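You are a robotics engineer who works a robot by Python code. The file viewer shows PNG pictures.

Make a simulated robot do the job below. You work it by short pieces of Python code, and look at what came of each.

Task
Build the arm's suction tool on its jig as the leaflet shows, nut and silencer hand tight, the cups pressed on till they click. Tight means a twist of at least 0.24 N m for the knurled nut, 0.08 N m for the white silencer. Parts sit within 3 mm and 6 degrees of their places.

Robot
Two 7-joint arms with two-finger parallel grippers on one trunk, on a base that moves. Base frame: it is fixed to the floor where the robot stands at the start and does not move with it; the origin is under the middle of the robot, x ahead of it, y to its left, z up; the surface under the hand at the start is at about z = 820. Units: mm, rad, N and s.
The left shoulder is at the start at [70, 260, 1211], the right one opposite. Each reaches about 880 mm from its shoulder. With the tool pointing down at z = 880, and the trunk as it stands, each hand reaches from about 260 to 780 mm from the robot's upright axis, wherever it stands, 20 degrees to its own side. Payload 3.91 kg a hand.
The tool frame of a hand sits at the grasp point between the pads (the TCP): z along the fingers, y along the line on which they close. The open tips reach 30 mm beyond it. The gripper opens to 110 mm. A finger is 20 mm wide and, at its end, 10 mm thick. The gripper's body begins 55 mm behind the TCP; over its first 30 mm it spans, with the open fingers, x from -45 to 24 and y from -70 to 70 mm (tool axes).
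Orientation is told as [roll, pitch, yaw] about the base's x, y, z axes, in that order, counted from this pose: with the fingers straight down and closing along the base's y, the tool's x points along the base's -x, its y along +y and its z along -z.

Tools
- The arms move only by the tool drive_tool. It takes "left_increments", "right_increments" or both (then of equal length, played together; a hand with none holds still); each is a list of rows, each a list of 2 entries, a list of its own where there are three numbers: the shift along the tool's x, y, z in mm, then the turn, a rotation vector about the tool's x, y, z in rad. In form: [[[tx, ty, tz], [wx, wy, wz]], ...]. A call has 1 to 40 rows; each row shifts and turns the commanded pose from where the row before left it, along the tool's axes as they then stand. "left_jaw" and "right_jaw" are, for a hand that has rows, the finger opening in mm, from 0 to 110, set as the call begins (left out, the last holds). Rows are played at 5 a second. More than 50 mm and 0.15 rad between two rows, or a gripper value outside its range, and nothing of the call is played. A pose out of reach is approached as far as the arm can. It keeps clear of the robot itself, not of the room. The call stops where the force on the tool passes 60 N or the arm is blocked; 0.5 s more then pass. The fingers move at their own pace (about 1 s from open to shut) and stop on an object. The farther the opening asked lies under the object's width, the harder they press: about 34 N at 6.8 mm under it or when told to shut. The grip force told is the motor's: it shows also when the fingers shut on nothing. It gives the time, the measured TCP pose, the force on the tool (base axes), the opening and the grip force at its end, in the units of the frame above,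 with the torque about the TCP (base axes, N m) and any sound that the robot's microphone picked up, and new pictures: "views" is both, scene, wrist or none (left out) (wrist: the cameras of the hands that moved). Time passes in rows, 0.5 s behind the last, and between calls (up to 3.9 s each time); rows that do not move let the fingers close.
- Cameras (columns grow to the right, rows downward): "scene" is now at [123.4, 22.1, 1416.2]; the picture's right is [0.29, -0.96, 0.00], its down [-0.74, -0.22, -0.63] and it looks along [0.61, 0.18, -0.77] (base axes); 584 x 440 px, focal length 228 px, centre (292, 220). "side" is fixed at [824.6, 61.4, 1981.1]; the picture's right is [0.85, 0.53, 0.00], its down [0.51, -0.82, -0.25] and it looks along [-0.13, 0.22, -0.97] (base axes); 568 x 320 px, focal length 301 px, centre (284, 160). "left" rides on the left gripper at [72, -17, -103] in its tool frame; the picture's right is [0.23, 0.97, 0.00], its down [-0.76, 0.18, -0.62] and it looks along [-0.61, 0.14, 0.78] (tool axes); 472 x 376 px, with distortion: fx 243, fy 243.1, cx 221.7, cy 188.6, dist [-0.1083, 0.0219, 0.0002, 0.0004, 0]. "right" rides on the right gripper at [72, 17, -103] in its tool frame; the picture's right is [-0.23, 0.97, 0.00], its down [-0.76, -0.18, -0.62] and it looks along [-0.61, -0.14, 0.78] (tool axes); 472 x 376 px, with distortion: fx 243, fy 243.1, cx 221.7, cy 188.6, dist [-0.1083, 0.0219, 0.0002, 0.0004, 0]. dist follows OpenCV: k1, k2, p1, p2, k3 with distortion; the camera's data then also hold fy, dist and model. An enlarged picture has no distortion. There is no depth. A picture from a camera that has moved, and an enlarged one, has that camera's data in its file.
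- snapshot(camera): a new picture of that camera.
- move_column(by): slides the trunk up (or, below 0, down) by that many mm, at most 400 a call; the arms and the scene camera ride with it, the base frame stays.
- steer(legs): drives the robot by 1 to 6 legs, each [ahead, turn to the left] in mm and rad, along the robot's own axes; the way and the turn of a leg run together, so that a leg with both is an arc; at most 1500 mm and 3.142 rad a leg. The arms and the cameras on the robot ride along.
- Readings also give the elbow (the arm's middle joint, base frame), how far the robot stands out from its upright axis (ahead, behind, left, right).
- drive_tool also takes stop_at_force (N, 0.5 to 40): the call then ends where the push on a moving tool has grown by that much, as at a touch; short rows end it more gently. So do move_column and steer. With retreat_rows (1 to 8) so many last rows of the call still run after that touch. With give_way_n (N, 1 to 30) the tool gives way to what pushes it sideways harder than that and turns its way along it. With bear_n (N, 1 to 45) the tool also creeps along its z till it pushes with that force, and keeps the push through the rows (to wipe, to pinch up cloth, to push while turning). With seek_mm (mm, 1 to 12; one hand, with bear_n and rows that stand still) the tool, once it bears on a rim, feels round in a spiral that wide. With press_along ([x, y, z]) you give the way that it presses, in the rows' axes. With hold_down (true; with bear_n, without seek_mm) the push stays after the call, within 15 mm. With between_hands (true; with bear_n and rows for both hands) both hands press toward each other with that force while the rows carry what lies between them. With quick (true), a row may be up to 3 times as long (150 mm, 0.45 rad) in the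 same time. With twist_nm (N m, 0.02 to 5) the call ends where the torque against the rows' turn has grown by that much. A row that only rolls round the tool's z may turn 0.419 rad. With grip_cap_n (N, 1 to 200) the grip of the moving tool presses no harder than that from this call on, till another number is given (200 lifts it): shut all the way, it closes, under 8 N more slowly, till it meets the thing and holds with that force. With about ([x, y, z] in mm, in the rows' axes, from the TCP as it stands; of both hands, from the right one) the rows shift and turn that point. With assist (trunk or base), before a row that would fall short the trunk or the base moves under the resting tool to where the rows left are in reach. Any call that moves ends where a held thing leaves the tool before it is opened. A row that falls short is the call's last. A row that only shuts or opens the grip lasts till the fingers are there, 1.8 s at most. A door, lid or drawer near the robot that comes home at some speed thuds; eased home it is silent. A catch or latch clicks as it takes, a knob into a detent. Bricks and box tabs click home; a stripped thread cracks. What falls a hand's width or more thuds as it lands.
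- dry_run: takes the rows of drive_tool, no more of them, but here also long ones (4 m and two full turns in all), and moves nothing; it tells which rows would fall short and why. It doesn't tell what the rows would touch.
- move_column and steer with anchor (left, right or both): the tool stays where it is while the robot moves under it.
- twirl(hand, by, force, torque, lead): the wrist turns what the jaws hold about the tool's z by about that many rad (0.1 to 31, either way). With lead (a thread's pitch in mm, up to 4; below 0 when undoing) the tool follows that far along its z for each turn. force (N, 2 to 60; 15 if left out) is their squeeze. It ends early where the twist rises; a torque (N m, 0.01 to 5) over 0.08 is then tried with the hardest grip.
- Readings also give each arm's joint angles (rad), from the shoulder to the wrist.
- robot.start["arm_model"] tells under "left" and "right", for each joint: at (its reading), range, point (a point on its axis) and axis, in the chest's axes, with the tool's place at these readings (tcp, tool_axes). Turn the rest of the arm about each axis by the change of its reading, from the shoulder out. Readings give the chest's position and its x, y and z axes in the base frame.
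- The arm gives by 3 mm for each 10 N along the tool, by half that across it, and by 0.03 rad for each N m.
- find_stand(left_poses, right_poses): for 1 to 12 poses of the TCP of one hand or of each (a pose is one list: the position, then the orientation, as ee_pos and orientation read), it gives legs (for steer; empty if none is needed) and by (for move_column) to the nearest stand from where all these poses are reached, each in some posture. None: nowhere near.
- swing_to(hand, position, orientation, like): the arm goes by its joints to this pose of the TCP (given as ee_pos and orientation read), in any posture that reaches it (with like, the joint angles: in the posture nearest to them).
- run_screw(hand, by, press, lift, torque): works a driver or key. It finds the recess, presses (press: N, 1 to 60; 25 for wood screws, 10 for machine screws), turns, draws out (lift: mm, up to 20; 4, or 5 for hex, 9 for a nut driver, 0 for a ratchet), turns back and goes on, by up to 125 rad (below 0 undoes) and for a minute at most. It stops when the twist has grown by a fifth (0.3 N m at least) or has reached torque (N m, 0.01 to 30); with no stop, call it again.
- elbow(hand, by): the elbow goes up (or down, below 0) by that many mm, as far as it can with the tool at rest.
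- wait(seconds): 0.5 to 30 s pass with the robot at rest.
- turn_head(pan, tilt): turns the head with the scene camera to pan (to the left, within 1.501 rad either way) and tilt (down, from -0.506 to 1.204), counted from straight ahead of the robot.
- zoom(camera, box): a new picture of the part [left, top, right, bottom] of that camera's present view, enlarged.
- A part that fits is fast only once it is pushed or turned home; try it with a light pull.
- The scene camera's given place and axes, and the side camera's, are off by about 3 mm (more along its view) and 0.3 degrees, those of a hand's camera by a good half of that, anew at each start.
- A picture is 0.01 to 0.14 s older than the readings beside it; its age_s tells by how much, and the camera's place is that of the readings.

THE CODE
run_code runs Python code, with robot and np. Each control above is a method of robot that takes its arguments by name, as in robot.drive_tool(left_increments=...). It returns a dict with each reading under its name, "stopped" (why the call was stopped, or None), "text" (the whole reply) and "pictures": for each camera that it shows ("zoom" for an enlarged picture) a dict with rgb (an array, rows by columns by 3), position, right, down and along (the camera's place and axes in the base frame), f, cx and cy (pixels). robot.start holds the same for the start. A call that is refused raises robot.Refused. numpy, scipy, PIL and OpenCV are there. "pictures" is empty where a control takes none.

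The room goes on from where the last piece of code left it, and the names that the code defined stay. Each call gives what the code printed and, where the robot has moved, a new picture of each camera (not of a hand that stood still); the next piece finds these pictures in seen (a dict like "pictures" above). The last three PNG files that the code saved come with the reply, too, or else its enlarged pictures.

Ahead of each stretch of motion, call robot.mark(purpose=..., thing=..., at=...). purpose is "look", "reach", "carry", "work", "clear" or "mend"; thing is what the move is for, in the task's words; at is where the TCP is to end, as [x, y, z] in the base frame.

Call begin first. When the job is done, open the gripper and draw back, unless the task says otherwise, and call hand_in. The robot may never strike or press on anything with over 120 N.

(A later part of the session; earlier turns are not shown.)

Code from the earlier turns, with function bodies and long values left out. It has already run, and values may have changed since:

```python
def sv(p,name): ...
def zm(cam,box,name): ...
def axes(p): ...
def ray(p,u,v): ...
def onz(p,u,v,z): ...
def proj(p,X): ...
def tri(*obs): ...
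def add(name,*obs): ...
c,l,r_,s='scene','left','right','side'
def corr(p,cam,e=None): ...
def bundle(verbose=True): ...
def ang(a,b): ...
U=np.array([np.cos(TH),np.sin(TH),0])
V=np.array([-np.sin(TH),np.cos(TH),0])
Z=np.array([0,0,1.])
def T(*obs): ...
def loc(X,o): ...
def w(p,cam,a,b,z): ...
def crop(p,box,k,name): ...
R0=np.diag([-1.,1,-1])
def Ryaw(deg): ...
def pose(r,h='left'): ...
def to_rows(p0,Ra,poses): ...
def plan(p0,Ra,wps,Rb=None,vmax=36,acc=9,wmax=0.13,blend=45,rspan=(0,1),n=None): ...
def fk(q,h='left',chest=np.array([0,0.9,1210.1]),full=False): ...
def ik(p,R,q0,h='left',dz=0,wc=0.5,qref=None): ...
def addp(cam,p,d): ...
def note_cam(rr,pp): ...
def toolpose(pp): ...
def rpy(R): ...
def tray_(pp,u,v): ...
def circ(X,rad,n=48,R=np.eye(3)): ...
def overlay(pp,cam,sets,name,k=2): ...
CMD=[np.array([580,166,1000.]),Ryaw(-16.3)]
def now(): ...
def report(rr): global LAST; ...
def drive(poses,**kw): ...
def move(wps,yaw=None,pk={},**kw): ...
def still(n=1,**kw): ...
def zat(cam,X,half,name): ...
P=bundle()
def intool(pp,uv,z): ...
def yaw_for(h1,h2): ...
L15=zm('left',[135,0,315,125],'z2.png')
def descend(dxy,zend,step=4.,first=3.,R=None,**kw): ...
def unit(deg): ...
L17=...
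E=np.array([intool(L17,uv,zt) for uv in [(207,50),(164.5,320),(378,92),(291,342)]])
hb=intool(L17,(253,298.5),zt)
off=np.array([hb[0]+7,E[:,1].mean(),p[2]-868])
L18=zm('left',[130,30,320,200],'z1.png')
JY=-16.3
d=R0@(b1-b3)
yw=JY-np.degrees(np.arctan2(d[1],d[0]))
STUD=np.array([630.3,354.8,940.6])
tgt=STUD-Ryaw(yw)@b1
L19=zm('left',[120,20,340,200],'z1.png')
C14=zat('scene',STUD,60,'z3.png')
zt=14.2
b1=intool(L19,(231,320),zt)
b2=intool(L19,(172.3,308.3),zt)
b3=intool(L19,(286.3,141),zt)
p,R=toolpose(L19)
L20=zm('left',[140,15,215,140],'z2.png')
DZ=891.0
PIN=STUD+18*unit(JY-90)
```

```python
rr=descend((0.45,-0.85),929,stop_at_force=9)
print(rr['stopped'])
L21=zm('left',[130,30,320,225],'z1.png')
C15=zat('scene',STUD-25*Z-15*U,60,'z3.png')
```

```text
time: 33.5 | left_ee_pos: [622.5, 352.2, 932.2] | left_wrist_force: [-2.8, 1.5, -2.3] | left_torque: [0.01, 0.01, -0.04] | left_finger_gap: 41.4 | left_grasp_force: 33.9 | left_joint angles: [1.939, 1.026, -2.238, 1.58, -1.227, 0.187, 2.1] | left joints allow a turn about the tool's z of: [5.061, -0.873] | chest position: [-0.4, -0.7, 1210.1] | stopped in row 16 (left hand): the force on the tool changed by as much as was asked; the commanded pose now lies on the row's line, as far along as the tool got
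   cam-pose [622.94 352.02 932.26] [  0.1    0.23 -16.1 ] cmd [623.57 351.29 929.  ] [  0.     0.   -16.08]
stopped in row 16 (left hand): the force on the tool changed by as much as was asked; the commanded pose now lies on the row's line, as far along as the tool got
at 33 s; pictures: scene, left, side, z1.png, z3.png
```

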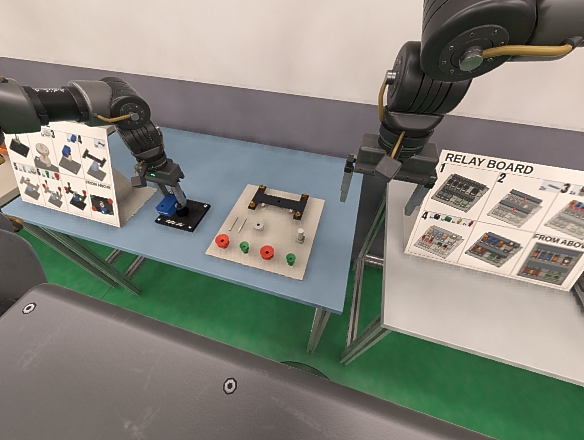

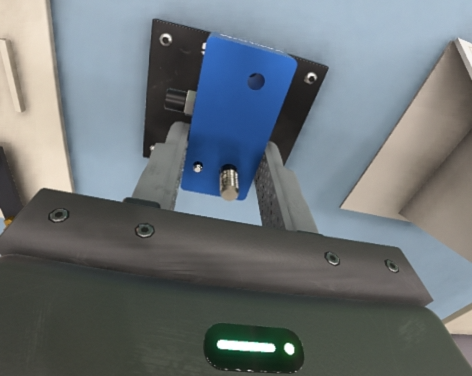

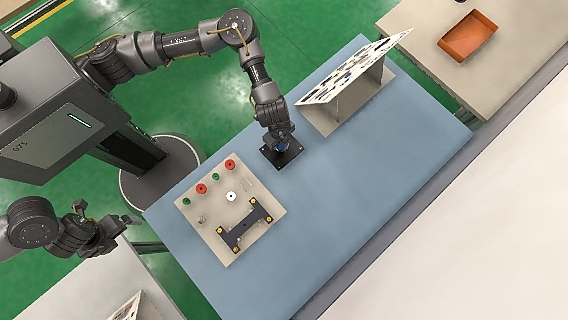

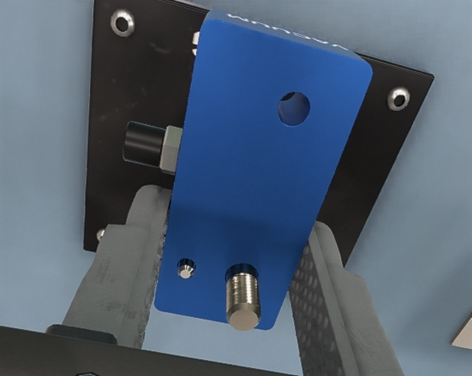

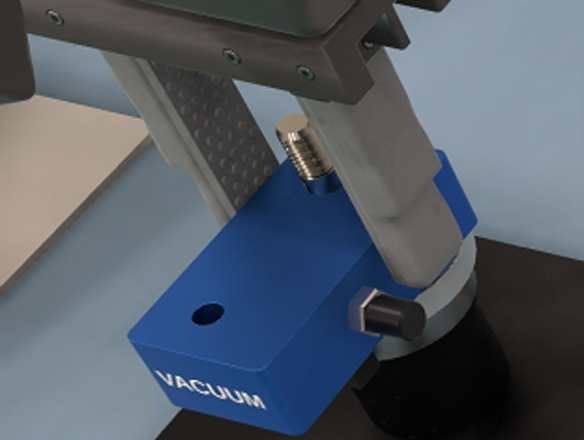

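```python
def drive(poses,**kw):
    p_0=CMD[0].copy(); rows=to_rows(CMD[0],CMD[1],poses)
    rr=robot.drive_tool(left_increments=rows,**kw)
    CMD[0],CMD[1]=poses[-1][0].copy(),poses[-1][1].copy()
    p,R=report(rr); pm=(p+np.array(rr['left_ee_pos']))/2
    if rr['stopped']:
        pts=np.array([p_0]+[x[0] for x in poses]); best=None
        for i in range(len(poses)):
            d=pts[i+1]-pts[i]; t=np.clip((pm-pts[i])@d/max(d@d,1e-9),0,1); q=pts[i]+t*d; e=np.linalg.norm(q-pm)
            if best is None or e<best[0]: best=(e,q,poses[i][1])
        CMD[0],CMD[1]=best[1],best[2].copy()
    elif 'bear_n' in kw: CMD[0][2]=pm[2]
    return rr
CMD[0]=np.array([623.57,351.29,932.3]); CMD[1]=Ryaw(-16.08)
print(onz(corr(L21,l),243,320,940.6))
g=P['pl'].copy(); yp=-106.2
robot.mark(purpose='reach',thing='H plate',at=[float(g[0]),float(g[1]),871])
poses=[(CMD[0].copy(),CMD[1])]+plan(CMD[0],CMD[1],[np.r_[CMD[0][:2],1010],np.r_[g[:2],960],np.r_[g[:2],890]],Ryaw(yp),rspan=(.22,.95),blend=35,wmax=.145)
dr=robot.dry_run(left_increments=to_rows(*CMD,poses)); print(len(poses),dr['text'])
if 'fall short' not in dr['text']:
    drive(poses,left_jaw=58)
    L22=zm('left',[150,75,300,195],'z1.png')
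    C16=zat('scene',STUD-25*Z-15*U,55,'z3.png')
    C17=zat('scene',g,55,'z2.png')
    for n in ('pl','plpin'): print(n,proj(corr(L22,l),P[n]))
```

```text
[629.758 354.737 940.6  ]
23 every row is in reach
time: 38.7 | left_ee_pos: [669.0, 29.1, 890.2] | left_wrist_force: [0.0, -0.4, 0.4] | left_torque: [0.01, 0.01, -0.02] | left_finger_gap: 57.5 | left_grasp_force: 0.1 | left_joint angles: [1.716, 0.26, -2.183, 1.18, -1.08, 0.339, 0.967] | left joints allow a turn about the tool's z of: [4.189, -2.269] | chest position: [0.2, -0.0, 1209.9]
   cam-pose [668.8   28.39 889.79] [   0.06    0.12 -106.17] cmd [669.64  29.95 890.  ] [   0.     0.  -106.2]
pl [232.994 193.298]
plpin [215.048 262.818]
at 39 s; pictures: scene, left, side, z1.png, z3.png, z2.png
```

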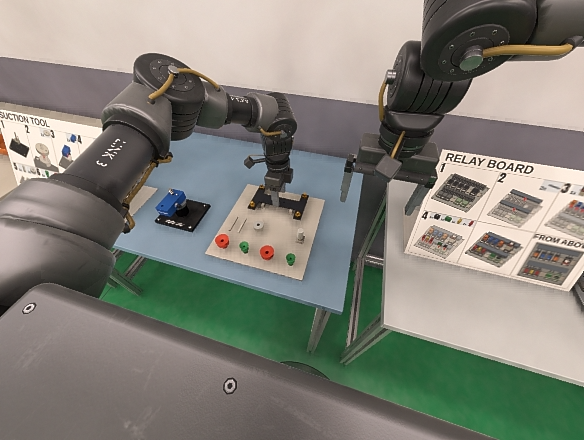

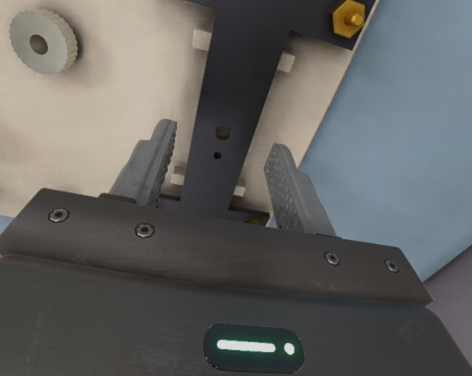

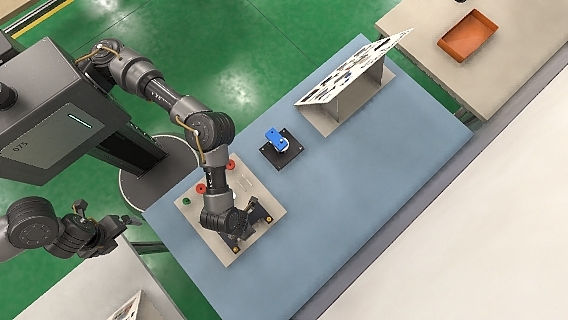

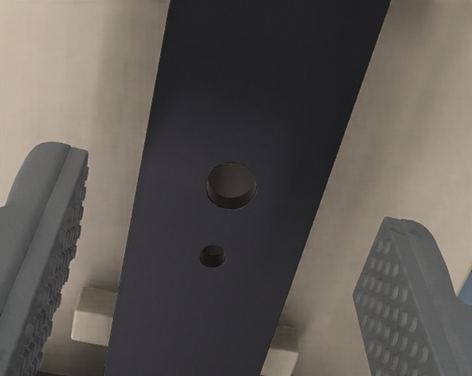

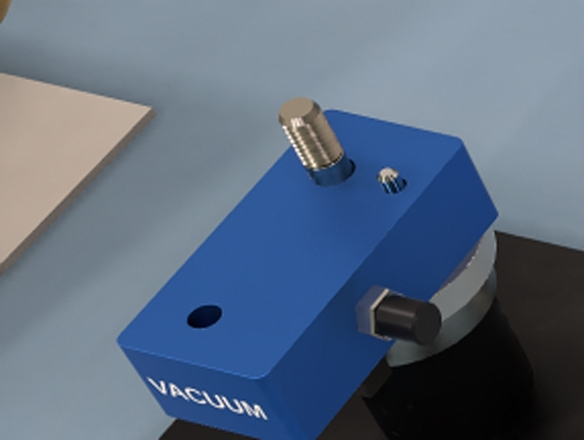

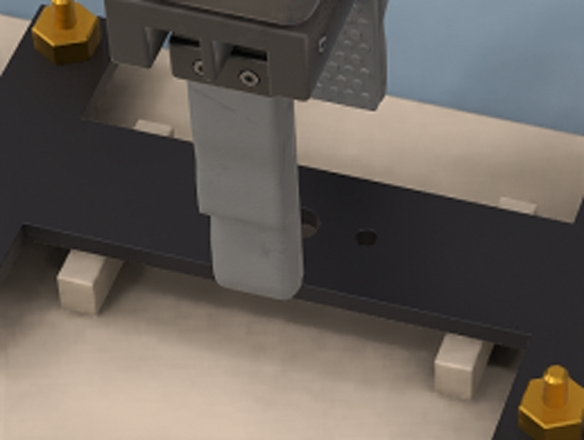

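```python
p,R=toolpose(L22)
for zt in (42,43,44):
    E=np.array([intool(L22,uv,zt) for uv in [(170,0),(104.5,374),(391,0),(260,374)]]); print(zt,E[:,:2].ravel(),intool(L22,(231,185.5),zt),intool(L22,(212.3,256.3),zt))
zt=43; hp=intool(L22,(231,185.5),zt)
e=intool(L22,(231,209),zt); o,d=tray_(L22,231,198); print('thick',(o+d*(e[0]-o[0])/d[0])[2]-zt)
LB=zm('left',[310,0,390,55],'z2.png')
LN=zm('left',[0,0,95,85],'z3.png')
move([CMD[0]+R@(hp-[0,0,24.6])])
still(1,left_jaw=0)
L23=zm('left',[160,100,290,205],'z1.png')
C18=zat('scene',g,55,'z3.png')
```

```text
42 [ 36.624 -19.881 -54.776 -20.121  45.812  19.223 -45.525  18.825] [ 3.712 -0.609 42.   ] [-14.199  -0.705  42.   ]
43 [ 36.384 -19.9   -55.645 -20.143  45.635  19.473 -46.331  19.072] [ 3.245 -0.495 43.   ] [-14.789  -0.592  43.   ]
44 [ 36.145 -19.92  -56.515 -20.164  45.459  19.723 -47.136  19.319] [ 2.779 -0.382 44.   ] [-15.378  -0.479  44.   ]
thick 5.270671166585686
time: 39.9 | left_ee_pos: [670.4, 31.5, 872.1] | left_wrist_force: [0.5, 0.0, 0.9] | left_torque: [0.02, 0.02, -0.01] | left_finger_gap: 57.5 | left_grasp_force: 0.0 | left_joint angles: [1.682, 0.262, -2.189, 1.162, -1.061, 0.321, 0.958] | left joints allow a turn about the tool's z of: [4.189, -2.269] | chest position: [0.1, 0.1, 1209.9]
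   cam-pose [669.11  32.64 871.87] [   0.02   -0.03 -106.12] cmd [670.1   33.24 871.61] [   0.     0.  -106.2]
time: 41.3 | left_ee_pos: [670.8, 31.3, 871.7] | left_wrist_force: [0.3, 0.8, 0.7] | left_mean force: [-0.54, 0.02, 0.41] | left_torque: [0.03, -0.07, 0.0] | left_finger_gap: 39.8 | left_grasp_force: 34.2 | left_joint angles: [1.681, 0.26, -2.189, 1.159, -1.059, 0.323, 0.956] | left joints allow a turn about the tool's z of: [4.189, -2.269] | chest position: [0.0, 0.1, 1209.9]
   cam-pose [669.52  32.5  871.4 ] [   0.04   -0.05 -106.14] cmd [670.1   33.24 871.61] [   0.     0.  -106.2]
at 41 s; pictures: scene, left, side, z2.png, z1.png, z3.png
```

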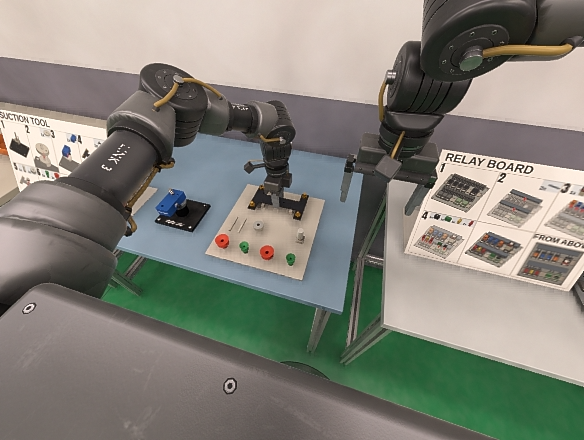

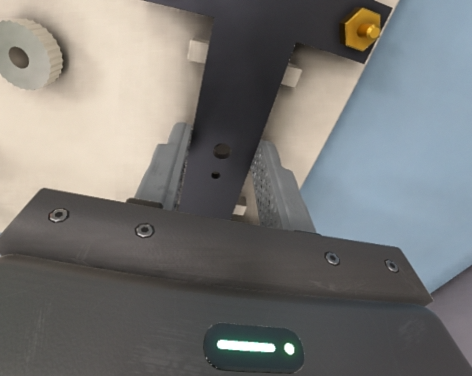

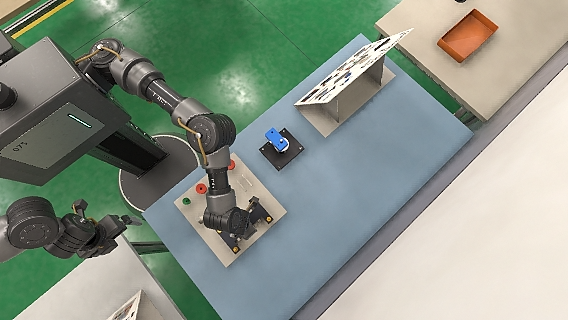

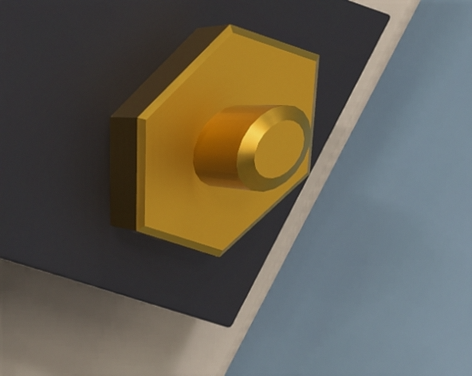

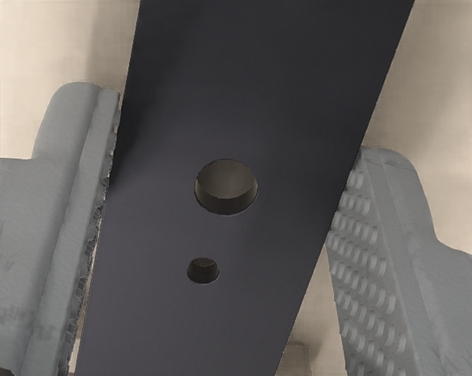

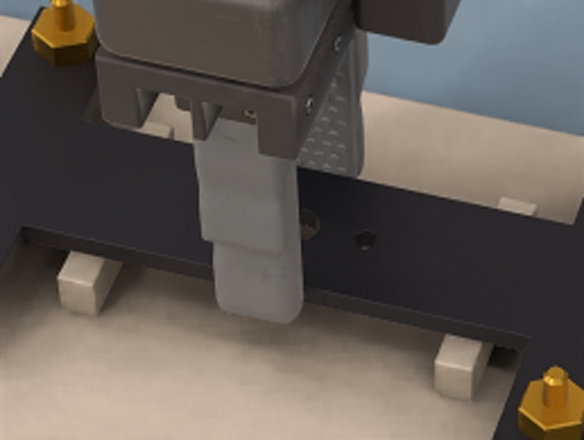

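```python
for zt in (24,25,26):
    E=np.array([intool(L23,uv,zt) for uv in [(140,0),(76,374),(414.5,0),(275,374)]]); print(zt,E[:,:2].ravel(),intool(L23,(226.3,187),zt),intool(L23,(203.3,271),zt))
zt=25.2
h1=intool(L23,(226.3,187),zt); h2=intool(L23,(203.3,271),zt)
STUD=np.array([630.2,354.9,940.6])
yw=-106.2
tgt=STUD-Ryaw(yw)@h1; tgt[2]=STUD[2]+zt+5+6
robot.mark(purpose='carry',thing='H plate',at=[float(tgt[0]),float(tgt[1]),948])
move([CMD[0]+[0,0,125],[tgt[0]-4,tgt[1]-20,1000],tgt],yaw=yw,pk=dict(vmax=32,acc=7,blend=60))
L24=zm('left',[160,100,290,205],'z1.png')
L25=zm('left',[125,0,320,150],'z2.png')
C19=zat('scene',STUD-10*U,60,'z3.png')
```

```text
24 [ 27.632 -20.005 -48.827 -20.075  36.872  19.25  -39.544  18.956] [ 0.02  -0.454 24.   ] [-18.001  -0.524  24.   ]
25 [ 27.287 -20.028 -49.773 -20.099  36.6    19.536 -40.417  19.239] [-0.541 -0.324 25.   ] [-18.704  -0.394  25.   ]
26 [ 26.943 -20.051 -50.719 -20.123  36.329  19.822 -41.29   19.522] [-1.103 -0.193 26.   ] [-19.407  -0.264  26.   ]
time: 46.3 | left_ee_pos: [632.1, 354.3, 975.8] | left_wrist_force: [-0.1, -0.2, -2.0] | left_torque: [-0.01, 0.0, -0.02] | left_finger_gap: 39.8 | left_grasp_force: 33.9 | left_joint angles: [2.1, 0.983, -2.365, 1.564, -1.232, 0.284, 0.522] | left joints allow a turn about the tool's z of: [3.491, -2.443] | chest position: [0.4, 0.4, 1210.4]
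   cam-pose [632.92 354.29 976.86] [  -0.03    0.04 -106.06] cmd [630.67 355.44 976.8 ] [   0.     0.  -106.2]
at 46 s; pictures: scene, left, side, z1.png, z2.png, z3.png
```

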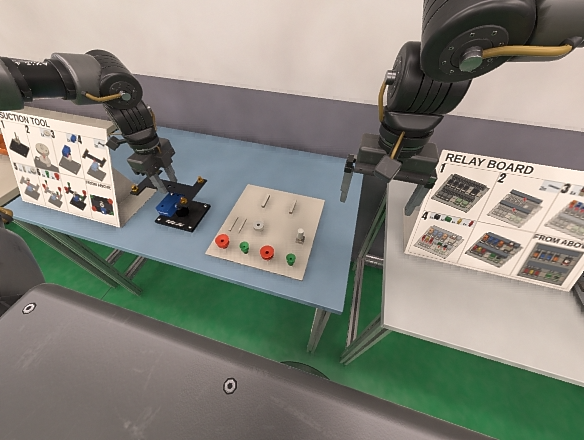

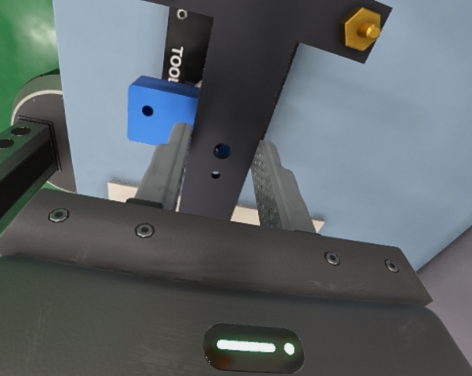

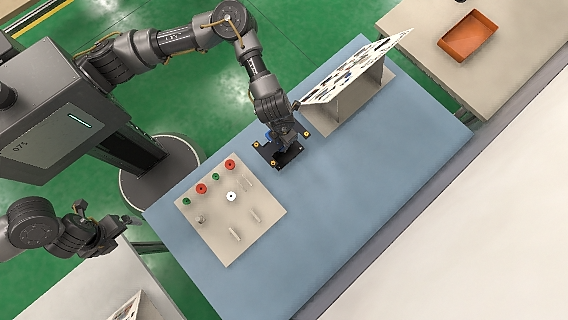

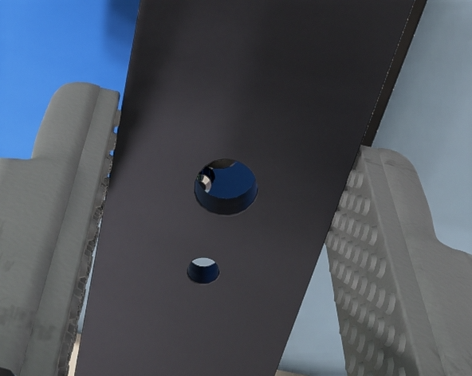

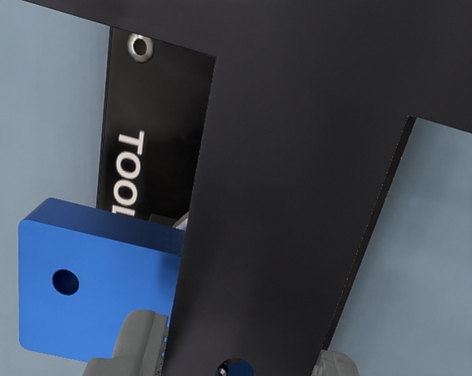

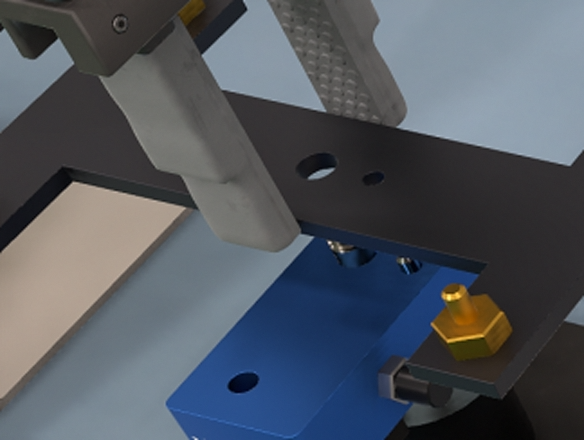

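```python
L26=zm('left',[195,130,250,185],'z1.png')
p,R=toolpose(L24)
print('holes',p+R@h1,p+R@h2)
print('pin',onz(corr(L24,l),206,184,923),'port',onz(corr(L25,l),65.5,282,918)+52*U,'FL',onz(corr(L25,l),140,46,P['FL'][2])-P['FL']+[630.8,354.2,0])
print('block edge',[loc(onz(corr(L25,l),*uv,918),STUD) for uv in [(35,223),(180,256),(19,232),(20,338)]])
PIN=STUD+18*unit(JY-90); PIN[2]=923
overlay(L26,l,[circ(STUD,3.7,24),circ(STUD-1.3*Z,5,24),circ(PIN,1.5,8),circ(p+R@h1,5.5,16)],'z1.png')
overlay(C19,c,[circ(np.r_[STUD[:2],918],5.5,16),circ(np.r_[PIN[:2],918],3,12),circ(np.r_[STUD[:2],918]-52*U,4.3,16),circ(p+R@h1,5.5,16),circ(p+R@h2,3,16)],'z3.png')
```

```text
holes [632.447 353.767 951.662] [627.346 336.306 951.65 ]
pin [627.37  338.218 923.   ] port [631.22  354.927 918.   ] FL [630.611 354.432   0.   ]
block edge [array([-60.204,  15.634, 918.   ]), array([-18.465,  16.136, 918.   ]), array([-64.666,  12.039, 918.   ]), array([-64.682, -22.005, 918.   ])]
at 46 s; pictures: z1.png, z3.png
```

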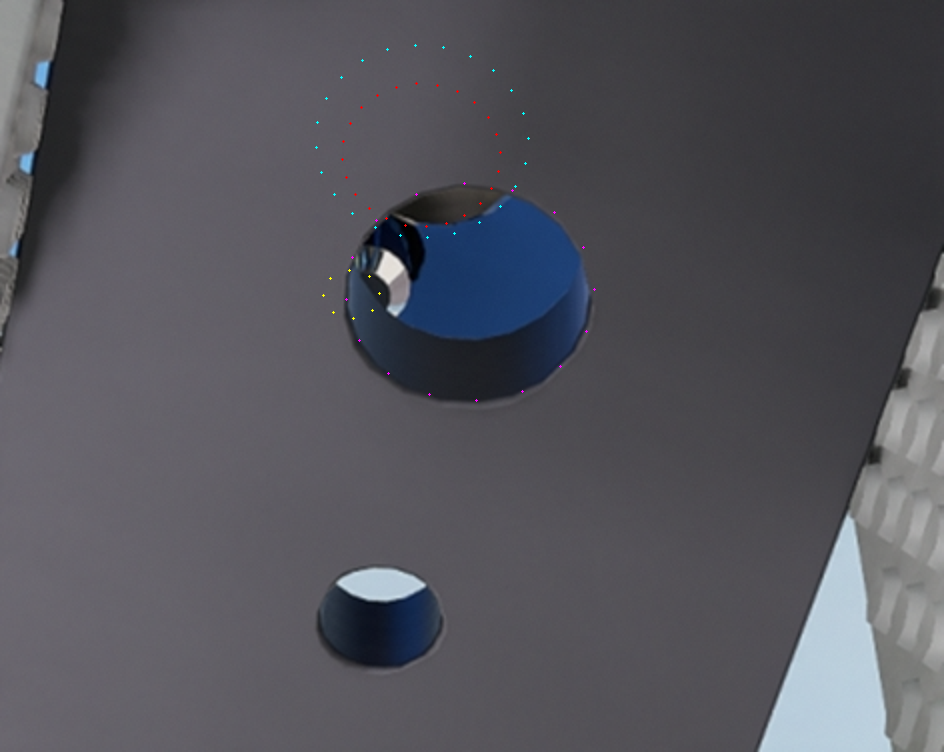

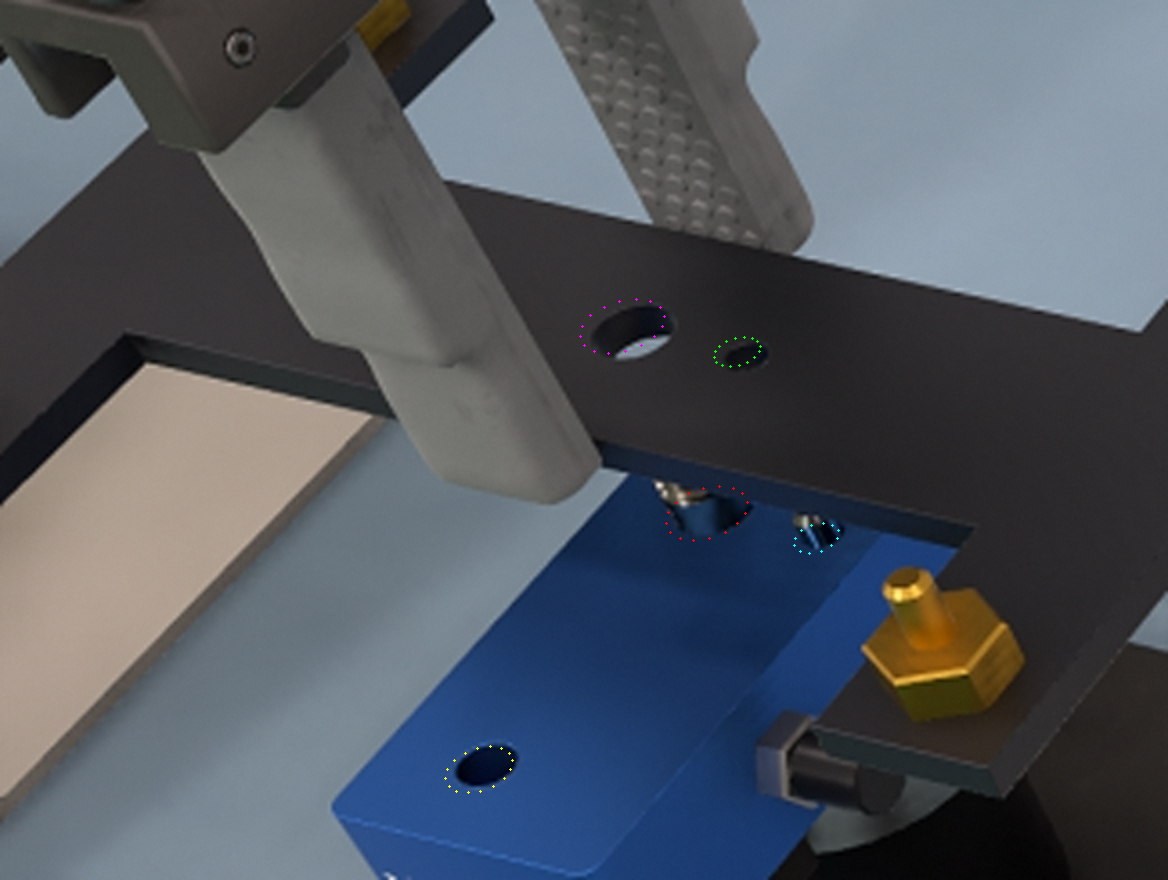

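```python
rr=descend((-1.55,1.7),946,first=1.5,step=3.5,stop_at_force=8)
L27=zm('left',[160,100,290,205],'z1.png')
C20=zat('scene',STUD-10*U-10*Z,60,'z3.png')
```

```text
time: 49.1 | left_ee_pos: [630.6, 357.0, 949.3] | left_wrist_force: [3.5, -0.7, -1.7] | left_torque: [0.0, -0.03, 0.02] | left_finger_gap: 39.8 | left_grasp_force: 33.6 | left_joint angles: [2.012, 1.011, -2.304, 1.56, -1.22, 0.229, 0.513] | left joints allow a turn about the tool's z of: [3.491, -2.443] | chest position: [0.5, 0.4, 1210.0] | stopped in row 10 (left hand): the force on the tool changed by as much as was asked; the commanded pose now lies on the row's line, as far along as the tool got
   cam-pose [630.38 355.36 949.  ] [   0.09    0.11 -106.06] cmd [629.12 357.14 946.  ] [   0.     0.  -106.2]
at 49 s; pictures: scene, left, side, z1.png, z3.png
```

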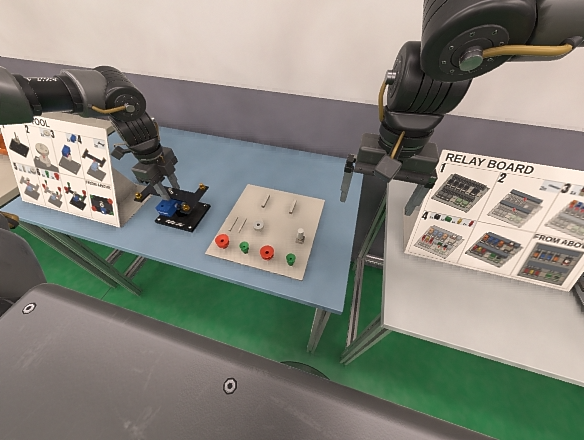

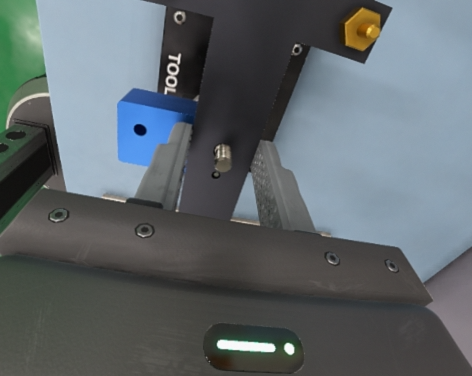

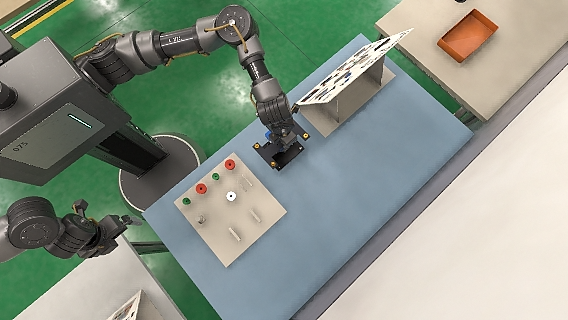

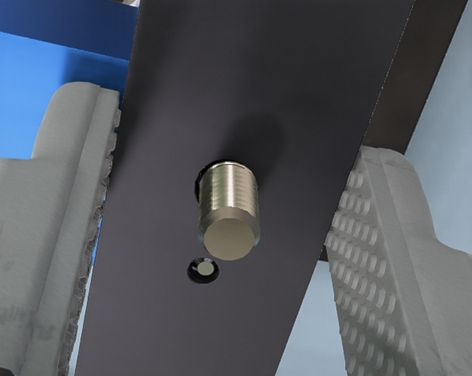

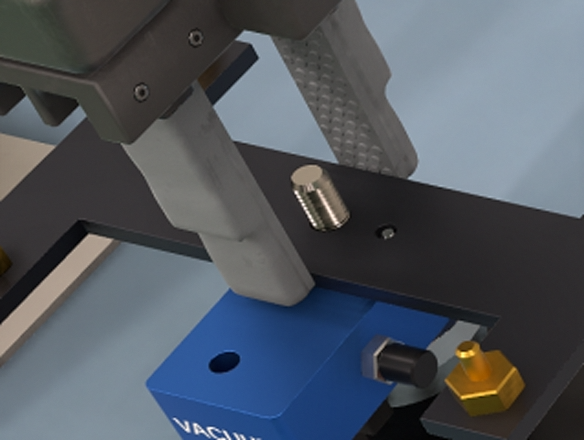

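```python
L28=zm('left',[198,135,248,180],'z2.png')
print('stud',onz(corr(L27,l),228,239.5,940.6), 'tool',intool(L27,(228,239.5),8.5))
g=np.array([567.2,92.2,845.5]); yn=-60
robot.mark(purpose='reach',thing='knurled nut',at=[float(g[0]),float(g[1]),865.5])
CMD[0]=CMD[0]+[.8,-.8,0]   # book-keeping: mean offset of the readings
poses=[(CMD[0]+[0,0,.8],CMD[1])]+plan(CMD[0]+[0,0,.8],CMD[1],[np.r_[CMD[0][:2],1005],np.r_[g[:2],965],np.r_[g[:2],888]],Ryaw(yn),rspan=(.22,.95),blend=35,wmax=.145)
dr=robot.dry_run(left_increments=to_rows(*CMD,poses)); print(len(poses),dr['text'])
if 'fall short' not in dr['text']:
    drive(poses,left_jaw=54)
    L29=zm('left',[165,85,285,180],'z1.png')
    C21=zat('scene',STUD-20*Z,85,'z3.png')
    print(proj(corr(L29,l),g))
```

```text
stud [630.245 355.157 940.6  ] tool [-0.316 -0.074  8.5  ]
17 every row is in reach
time: 53.2 | left_ee_pos: [565.3, 92.8, 887.6] | left_wrist_force: [0.0, -0.4, -0.2] | left_torque: [-0.03, 0.01, -0.01] | left_finger_gap: 53.7 | left_grasp_force: 0.0 | left_joint angles: [1.723, 0.552, -2.046, 1.787, -1.159, 0.045, 2.021] | left joints allow a turn about the tool's z of: [5.061, -1.047] | chest position: [0.1, 0.3, 1209.4]
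   cam-pose [565.34  91.3  887.1 ] [ -0.03  -0.06 -60.28] cmd [567.2  92.2 888. ] [  0.   0. -60.]
[240.247 215.074]
at 53 s; pictures: scene, left, side, z2.png, z1.png, z3.png
```

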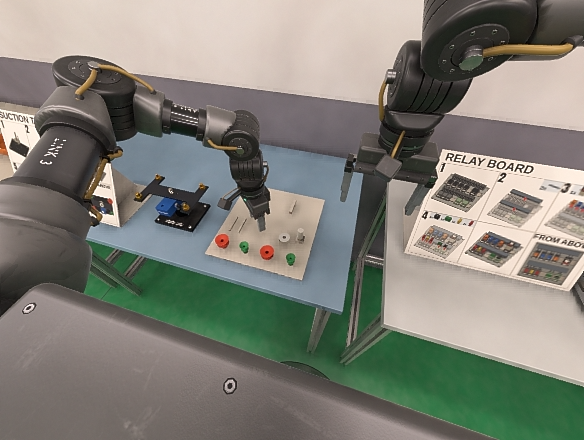

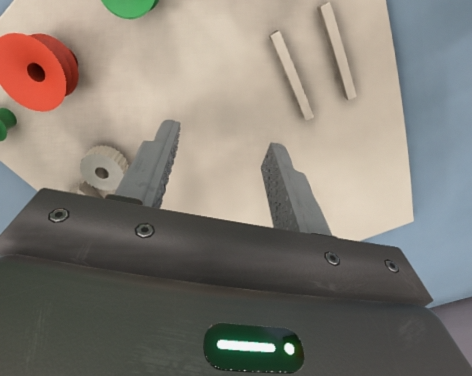

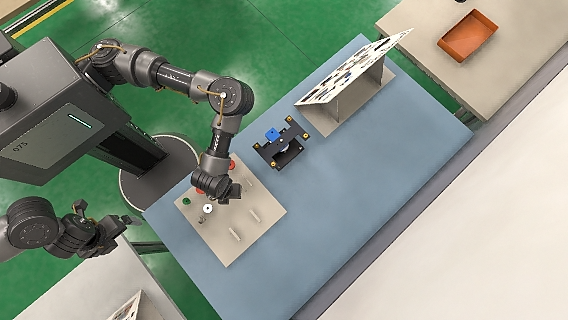

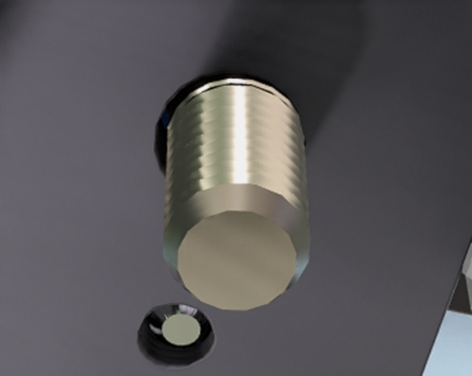

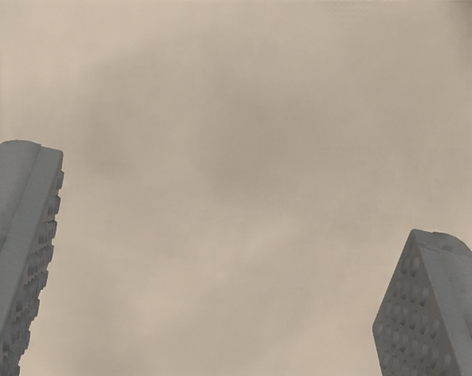

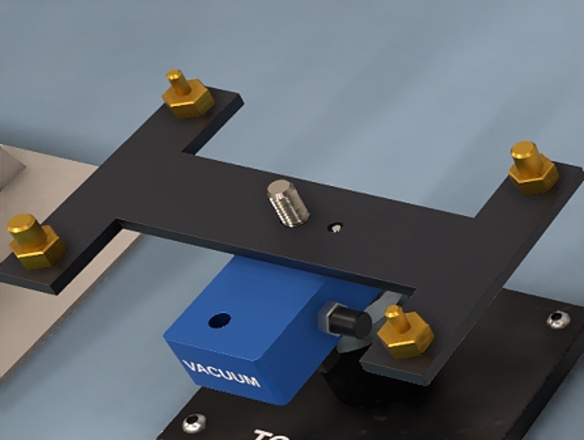

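```python
L30=zm('left',[65,130,145,200],'z1.png')
C22=zm('scene',[255,218,320,272],'z2.png')
C23=zm('scene',[203,180,330,285],'z3.png')
S4=zm('side',[180,190,230,230],'z4.png')
sv(L30,'z1.png');sv(C22,'z2.png');sv(S4,'z4.png')
for n in ('sil','red2','green2'): print(n,proj(corr(C22,c),P[n]))
for n in ('red1','green1'): print(n,proj(corr(seen[c],c),P[n]))
```

```text
sil [397.991 103.118]
red2 [124.035 279.858]
green2 [317.138 330.39 ]
red1 [222.203 240.668]
green1 [244.105 246.438]
at 53 s; pictures: z1.png, z2.png, z4.png
```

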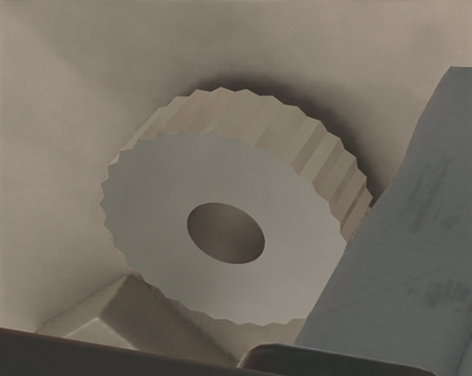

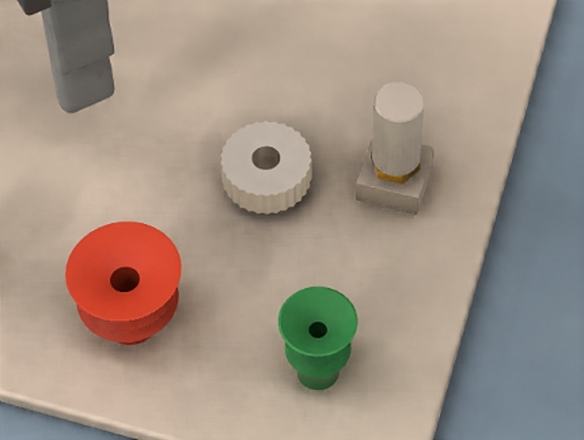

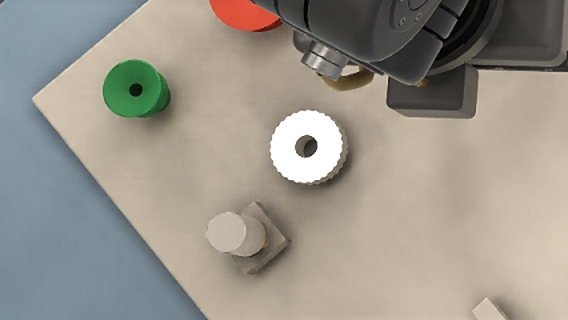

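```python
X=T((l,L30,226,233),(c,C22,266,157.5),(s,S4,306,146)); print(X)
g=X[0]; print(loc(P['sil'],g),loc(P['red2'],g),loc(P['green2'],g))
yn=-85
robot.mark(purpose='reach',thing='knurled nut',at=[float(g[0]),float(g[1]),865.5])
CMD[0]=CMD[0]+[-1.2,0,-.3]  # book-keeping: mean offset of the readings
mid=(CMD[0]+g)/2; mid[2]=925
move([mid,np.r_[g[:2],892]],yaw=yn,pk=dict(blend=60),left_jaw=50)
L29=zm('left',[165,80,285,175],'z1.png')
print(proj(corr(L29,l),g))
```

```text
(array([518.554,   8.451, 845.503]), array([0.555, 0.519, 0.081]))
[ 14.59  -46.134 878.947] [-70.361  28.958 857.271] [-70.578 -41.054 857.348]
time: 55.4 | left_ee_pos: [519.2, 8.6, 893.3] | left_wrist_force: [1.1, -0.3, -0.3] | left_torque: [-0.03, 0.0, 0.02] | left_finger_gap: 49.7 | left_grasp_force: 0.0 | left_joint angles: [1.726, 0.346, -2.026, 1.833, -1.148, 0.038, 1.838] | left joints allow a turn about the tool's z of: [4.887, -1.222] | chest position: [-0.5, 0.3, 1211.6]
   cam-pose [518.32   9.54 892.06] [  0.12   0.08 -84.96] cmd [518.55   8.45 892.  ] [  0.   0. -85.]
[226.936 226.397]
at 55 s; pictures: scene, left, side, z1.png
```

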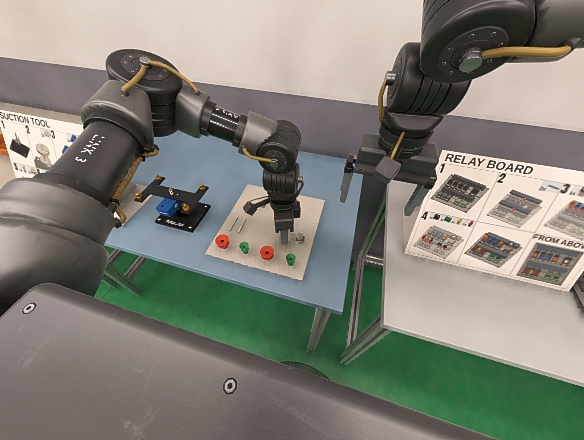

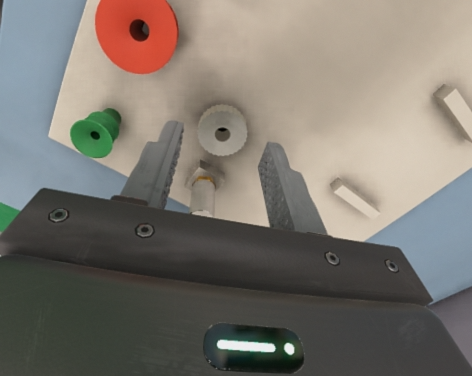

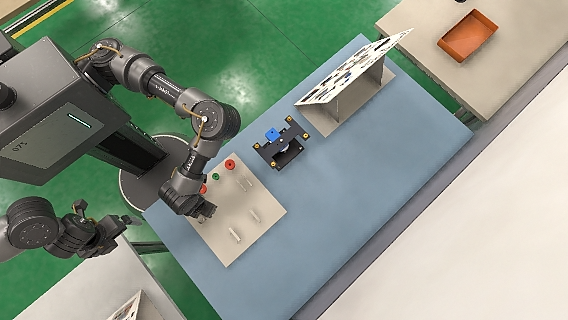

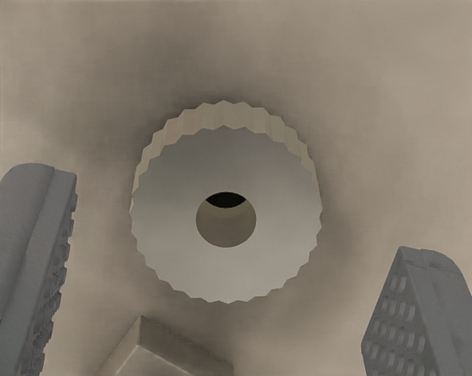

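```python
p,R=toolpose(L29); zt=46.8
hn=intool(L29,(226,219),zt); e=intool(L29,(226,247),zt); o,d=tray_(L29,226,208); print(hn,'height',(o+d*(e[0]-o[0])/d[0])[2]-zt)
LG=zm('left',[55,100,135,165],'z2.png')
move([CMD[0]+R@(hn-[0,0,17])])
still(1,left_jaw=0)
L31=zm('left',[170,105,280,195],'z1.png')
```

```text
[ 0.049 -0.415 46.8  ] height 15.828175623400057
time: 56.6 | left_ee_pos: [519.6, 9.1, 861.5] | left_wrist_force: [0.0, -0.1, 0.3] | left_torque: [-0.02, 0.0, 0.0] | left_finger_gap: 49.7 | left_grasp_force: 0.1 | left_joint angles: [1.662, 0.335, -2.046, 1.789, -1.121, -0.009, 1.806] | left joints allow a turn about the tool's z of: [4.887, -1.222] | chest position: [-0.6, 0.2, 1211.6]
   cam-pose [518.79   9.25 861.87] [  0.12  -0.08 -84.92] cmd [518.19   8.51 862.2 ] [  0.   0. -85.]
time: 57.8 | left_ee_pos: [519.1, 9.0, 861.2] | left_wrist_force: [-0.7, 0.4, 1.1] | left_mean force: [0.16, 0.1, 0.37] | left_torque: [0.04, -0.01, 0.03] | left_finger_gap: 32.6 | left_grasp_force: 34.0 | left_joint angles: [1.662, 0.333, -2.044, 1.789, -1.121, -0.01, 1.808] | left joints allow a turn about the tool's z of: [4.887, -1.222] | chest position: [-0.6, 0.3, 1211.6]
   cam-pose [518.28   9.18 861.64] [  0.11  -0.07 -84.92] cmd [518.19   8.51 862.2 ] [  0.   0. -85.]
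at 58 s; pictures: scene, left, side, z2.png, z1.png
```

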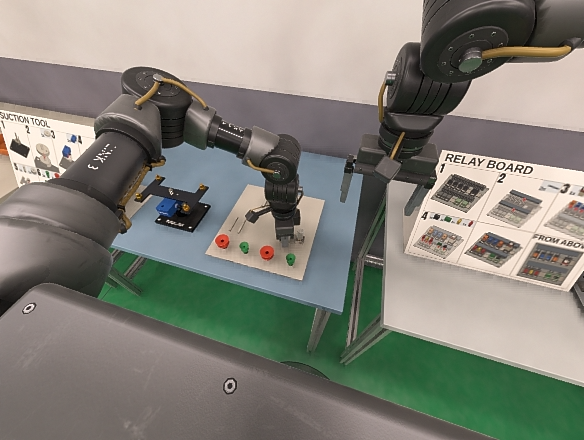

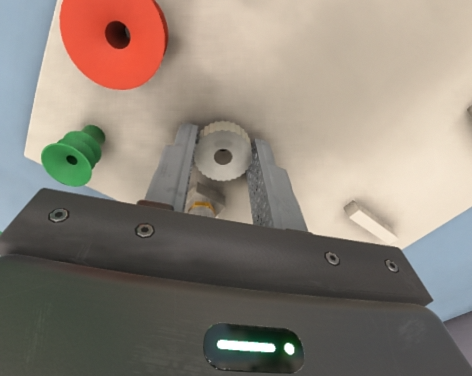

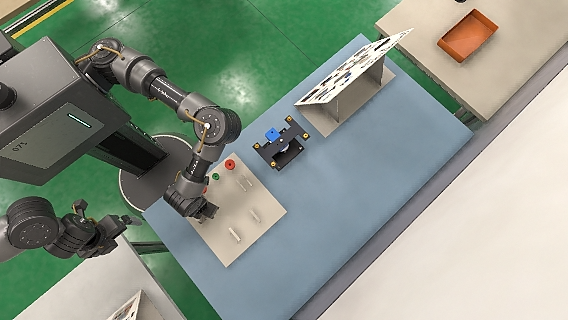

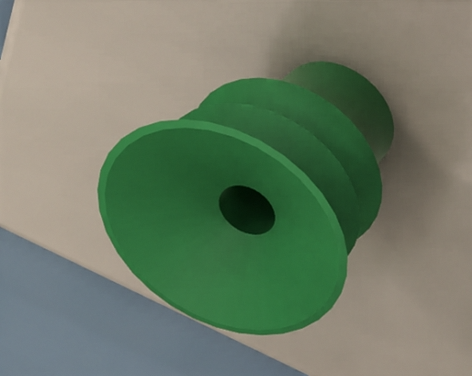

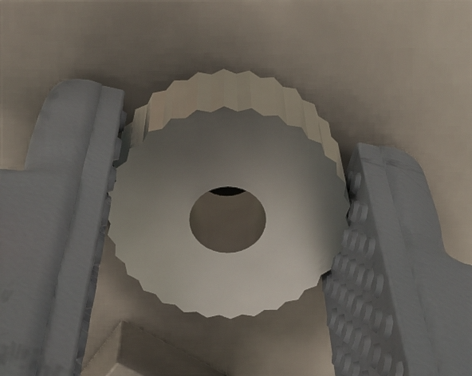

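```python
zt=16.2; hn=intool(L31,(227.7,219.5),zt); print(hn, intool(L31,(107,207),zt),intool(L31,(348,210),zt))
STUD=np.array([630.0,355.0,940.6]); yw=0
tgt=STUD-Ryaw(yw)@hn; tgt[2]=980
robot.mark(purpose='carry',thing='knurled nut',at=[float(tgt[0]),float(tgt[1]),970])
move([CMD[0]+[0,0,130],[tgt[0]-6,tgt[1]-20,1008],tgt],yaw=yw,pk=dict(blend=60,rspan=(.15,1),wmax=.145))
L32=zm('left',[140,15,320,195],'z1.png')
C24=zat('scene',STUD,50,'z3.png')
p,R=toolpose(L32); print('hole',p+R@hn)
overlay(L32,l,[circ(P[n]+[-.8,.8,0],2.5,12) for n in ('FR','FL')]+[circ(np.r_[STUD[:2],918]-52*U,4,16),circ(p+R@hn,5.3,16)],'z1.png')
overlay(C24,c,[circ(np.r_[STUD[:2],923],5.5,16),circ(STUD-1.3*Z,5,16),circ(np.r_[STUD[:2],923]-18*V,3,12),circ(p+R@hn,5.3,16),circ(p+R@hn,17,32)],'z3.png')
```

```text
[ 0.942 -0.231 16.2  ] [ -0.939 -16.843  16.2  ] [ 6.23  15.532 16.2  ]
time: 62.2 | left_ee_pos: [631.2, 355.4, 978.3] | left_wrist_force: [0.1, -0.5, -1.3] | left_torque: [0.04, -0.04, 0.0] | left_finger_gap: 32.6 | left_grasp_force: 34.5 | left_joint angles: [2.004, 1.028, -2.173, 1.536, -1.353, 0.229, 2.327] | left joints allow a turn about the tool's z of: [5.411, -0.698] | chest position: [-0.3, 0.5, 1211.3]
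   cam-pose [632.2  356.65 978.52] [-0.22 -0.04 -0.02] cmd [630.94 355.23 980.  ] [ 0.  0. -0.]
hole [631.27  356.36  962.315]
at 62 s; pictures: scene, left, side, z1.png, z3.png
```

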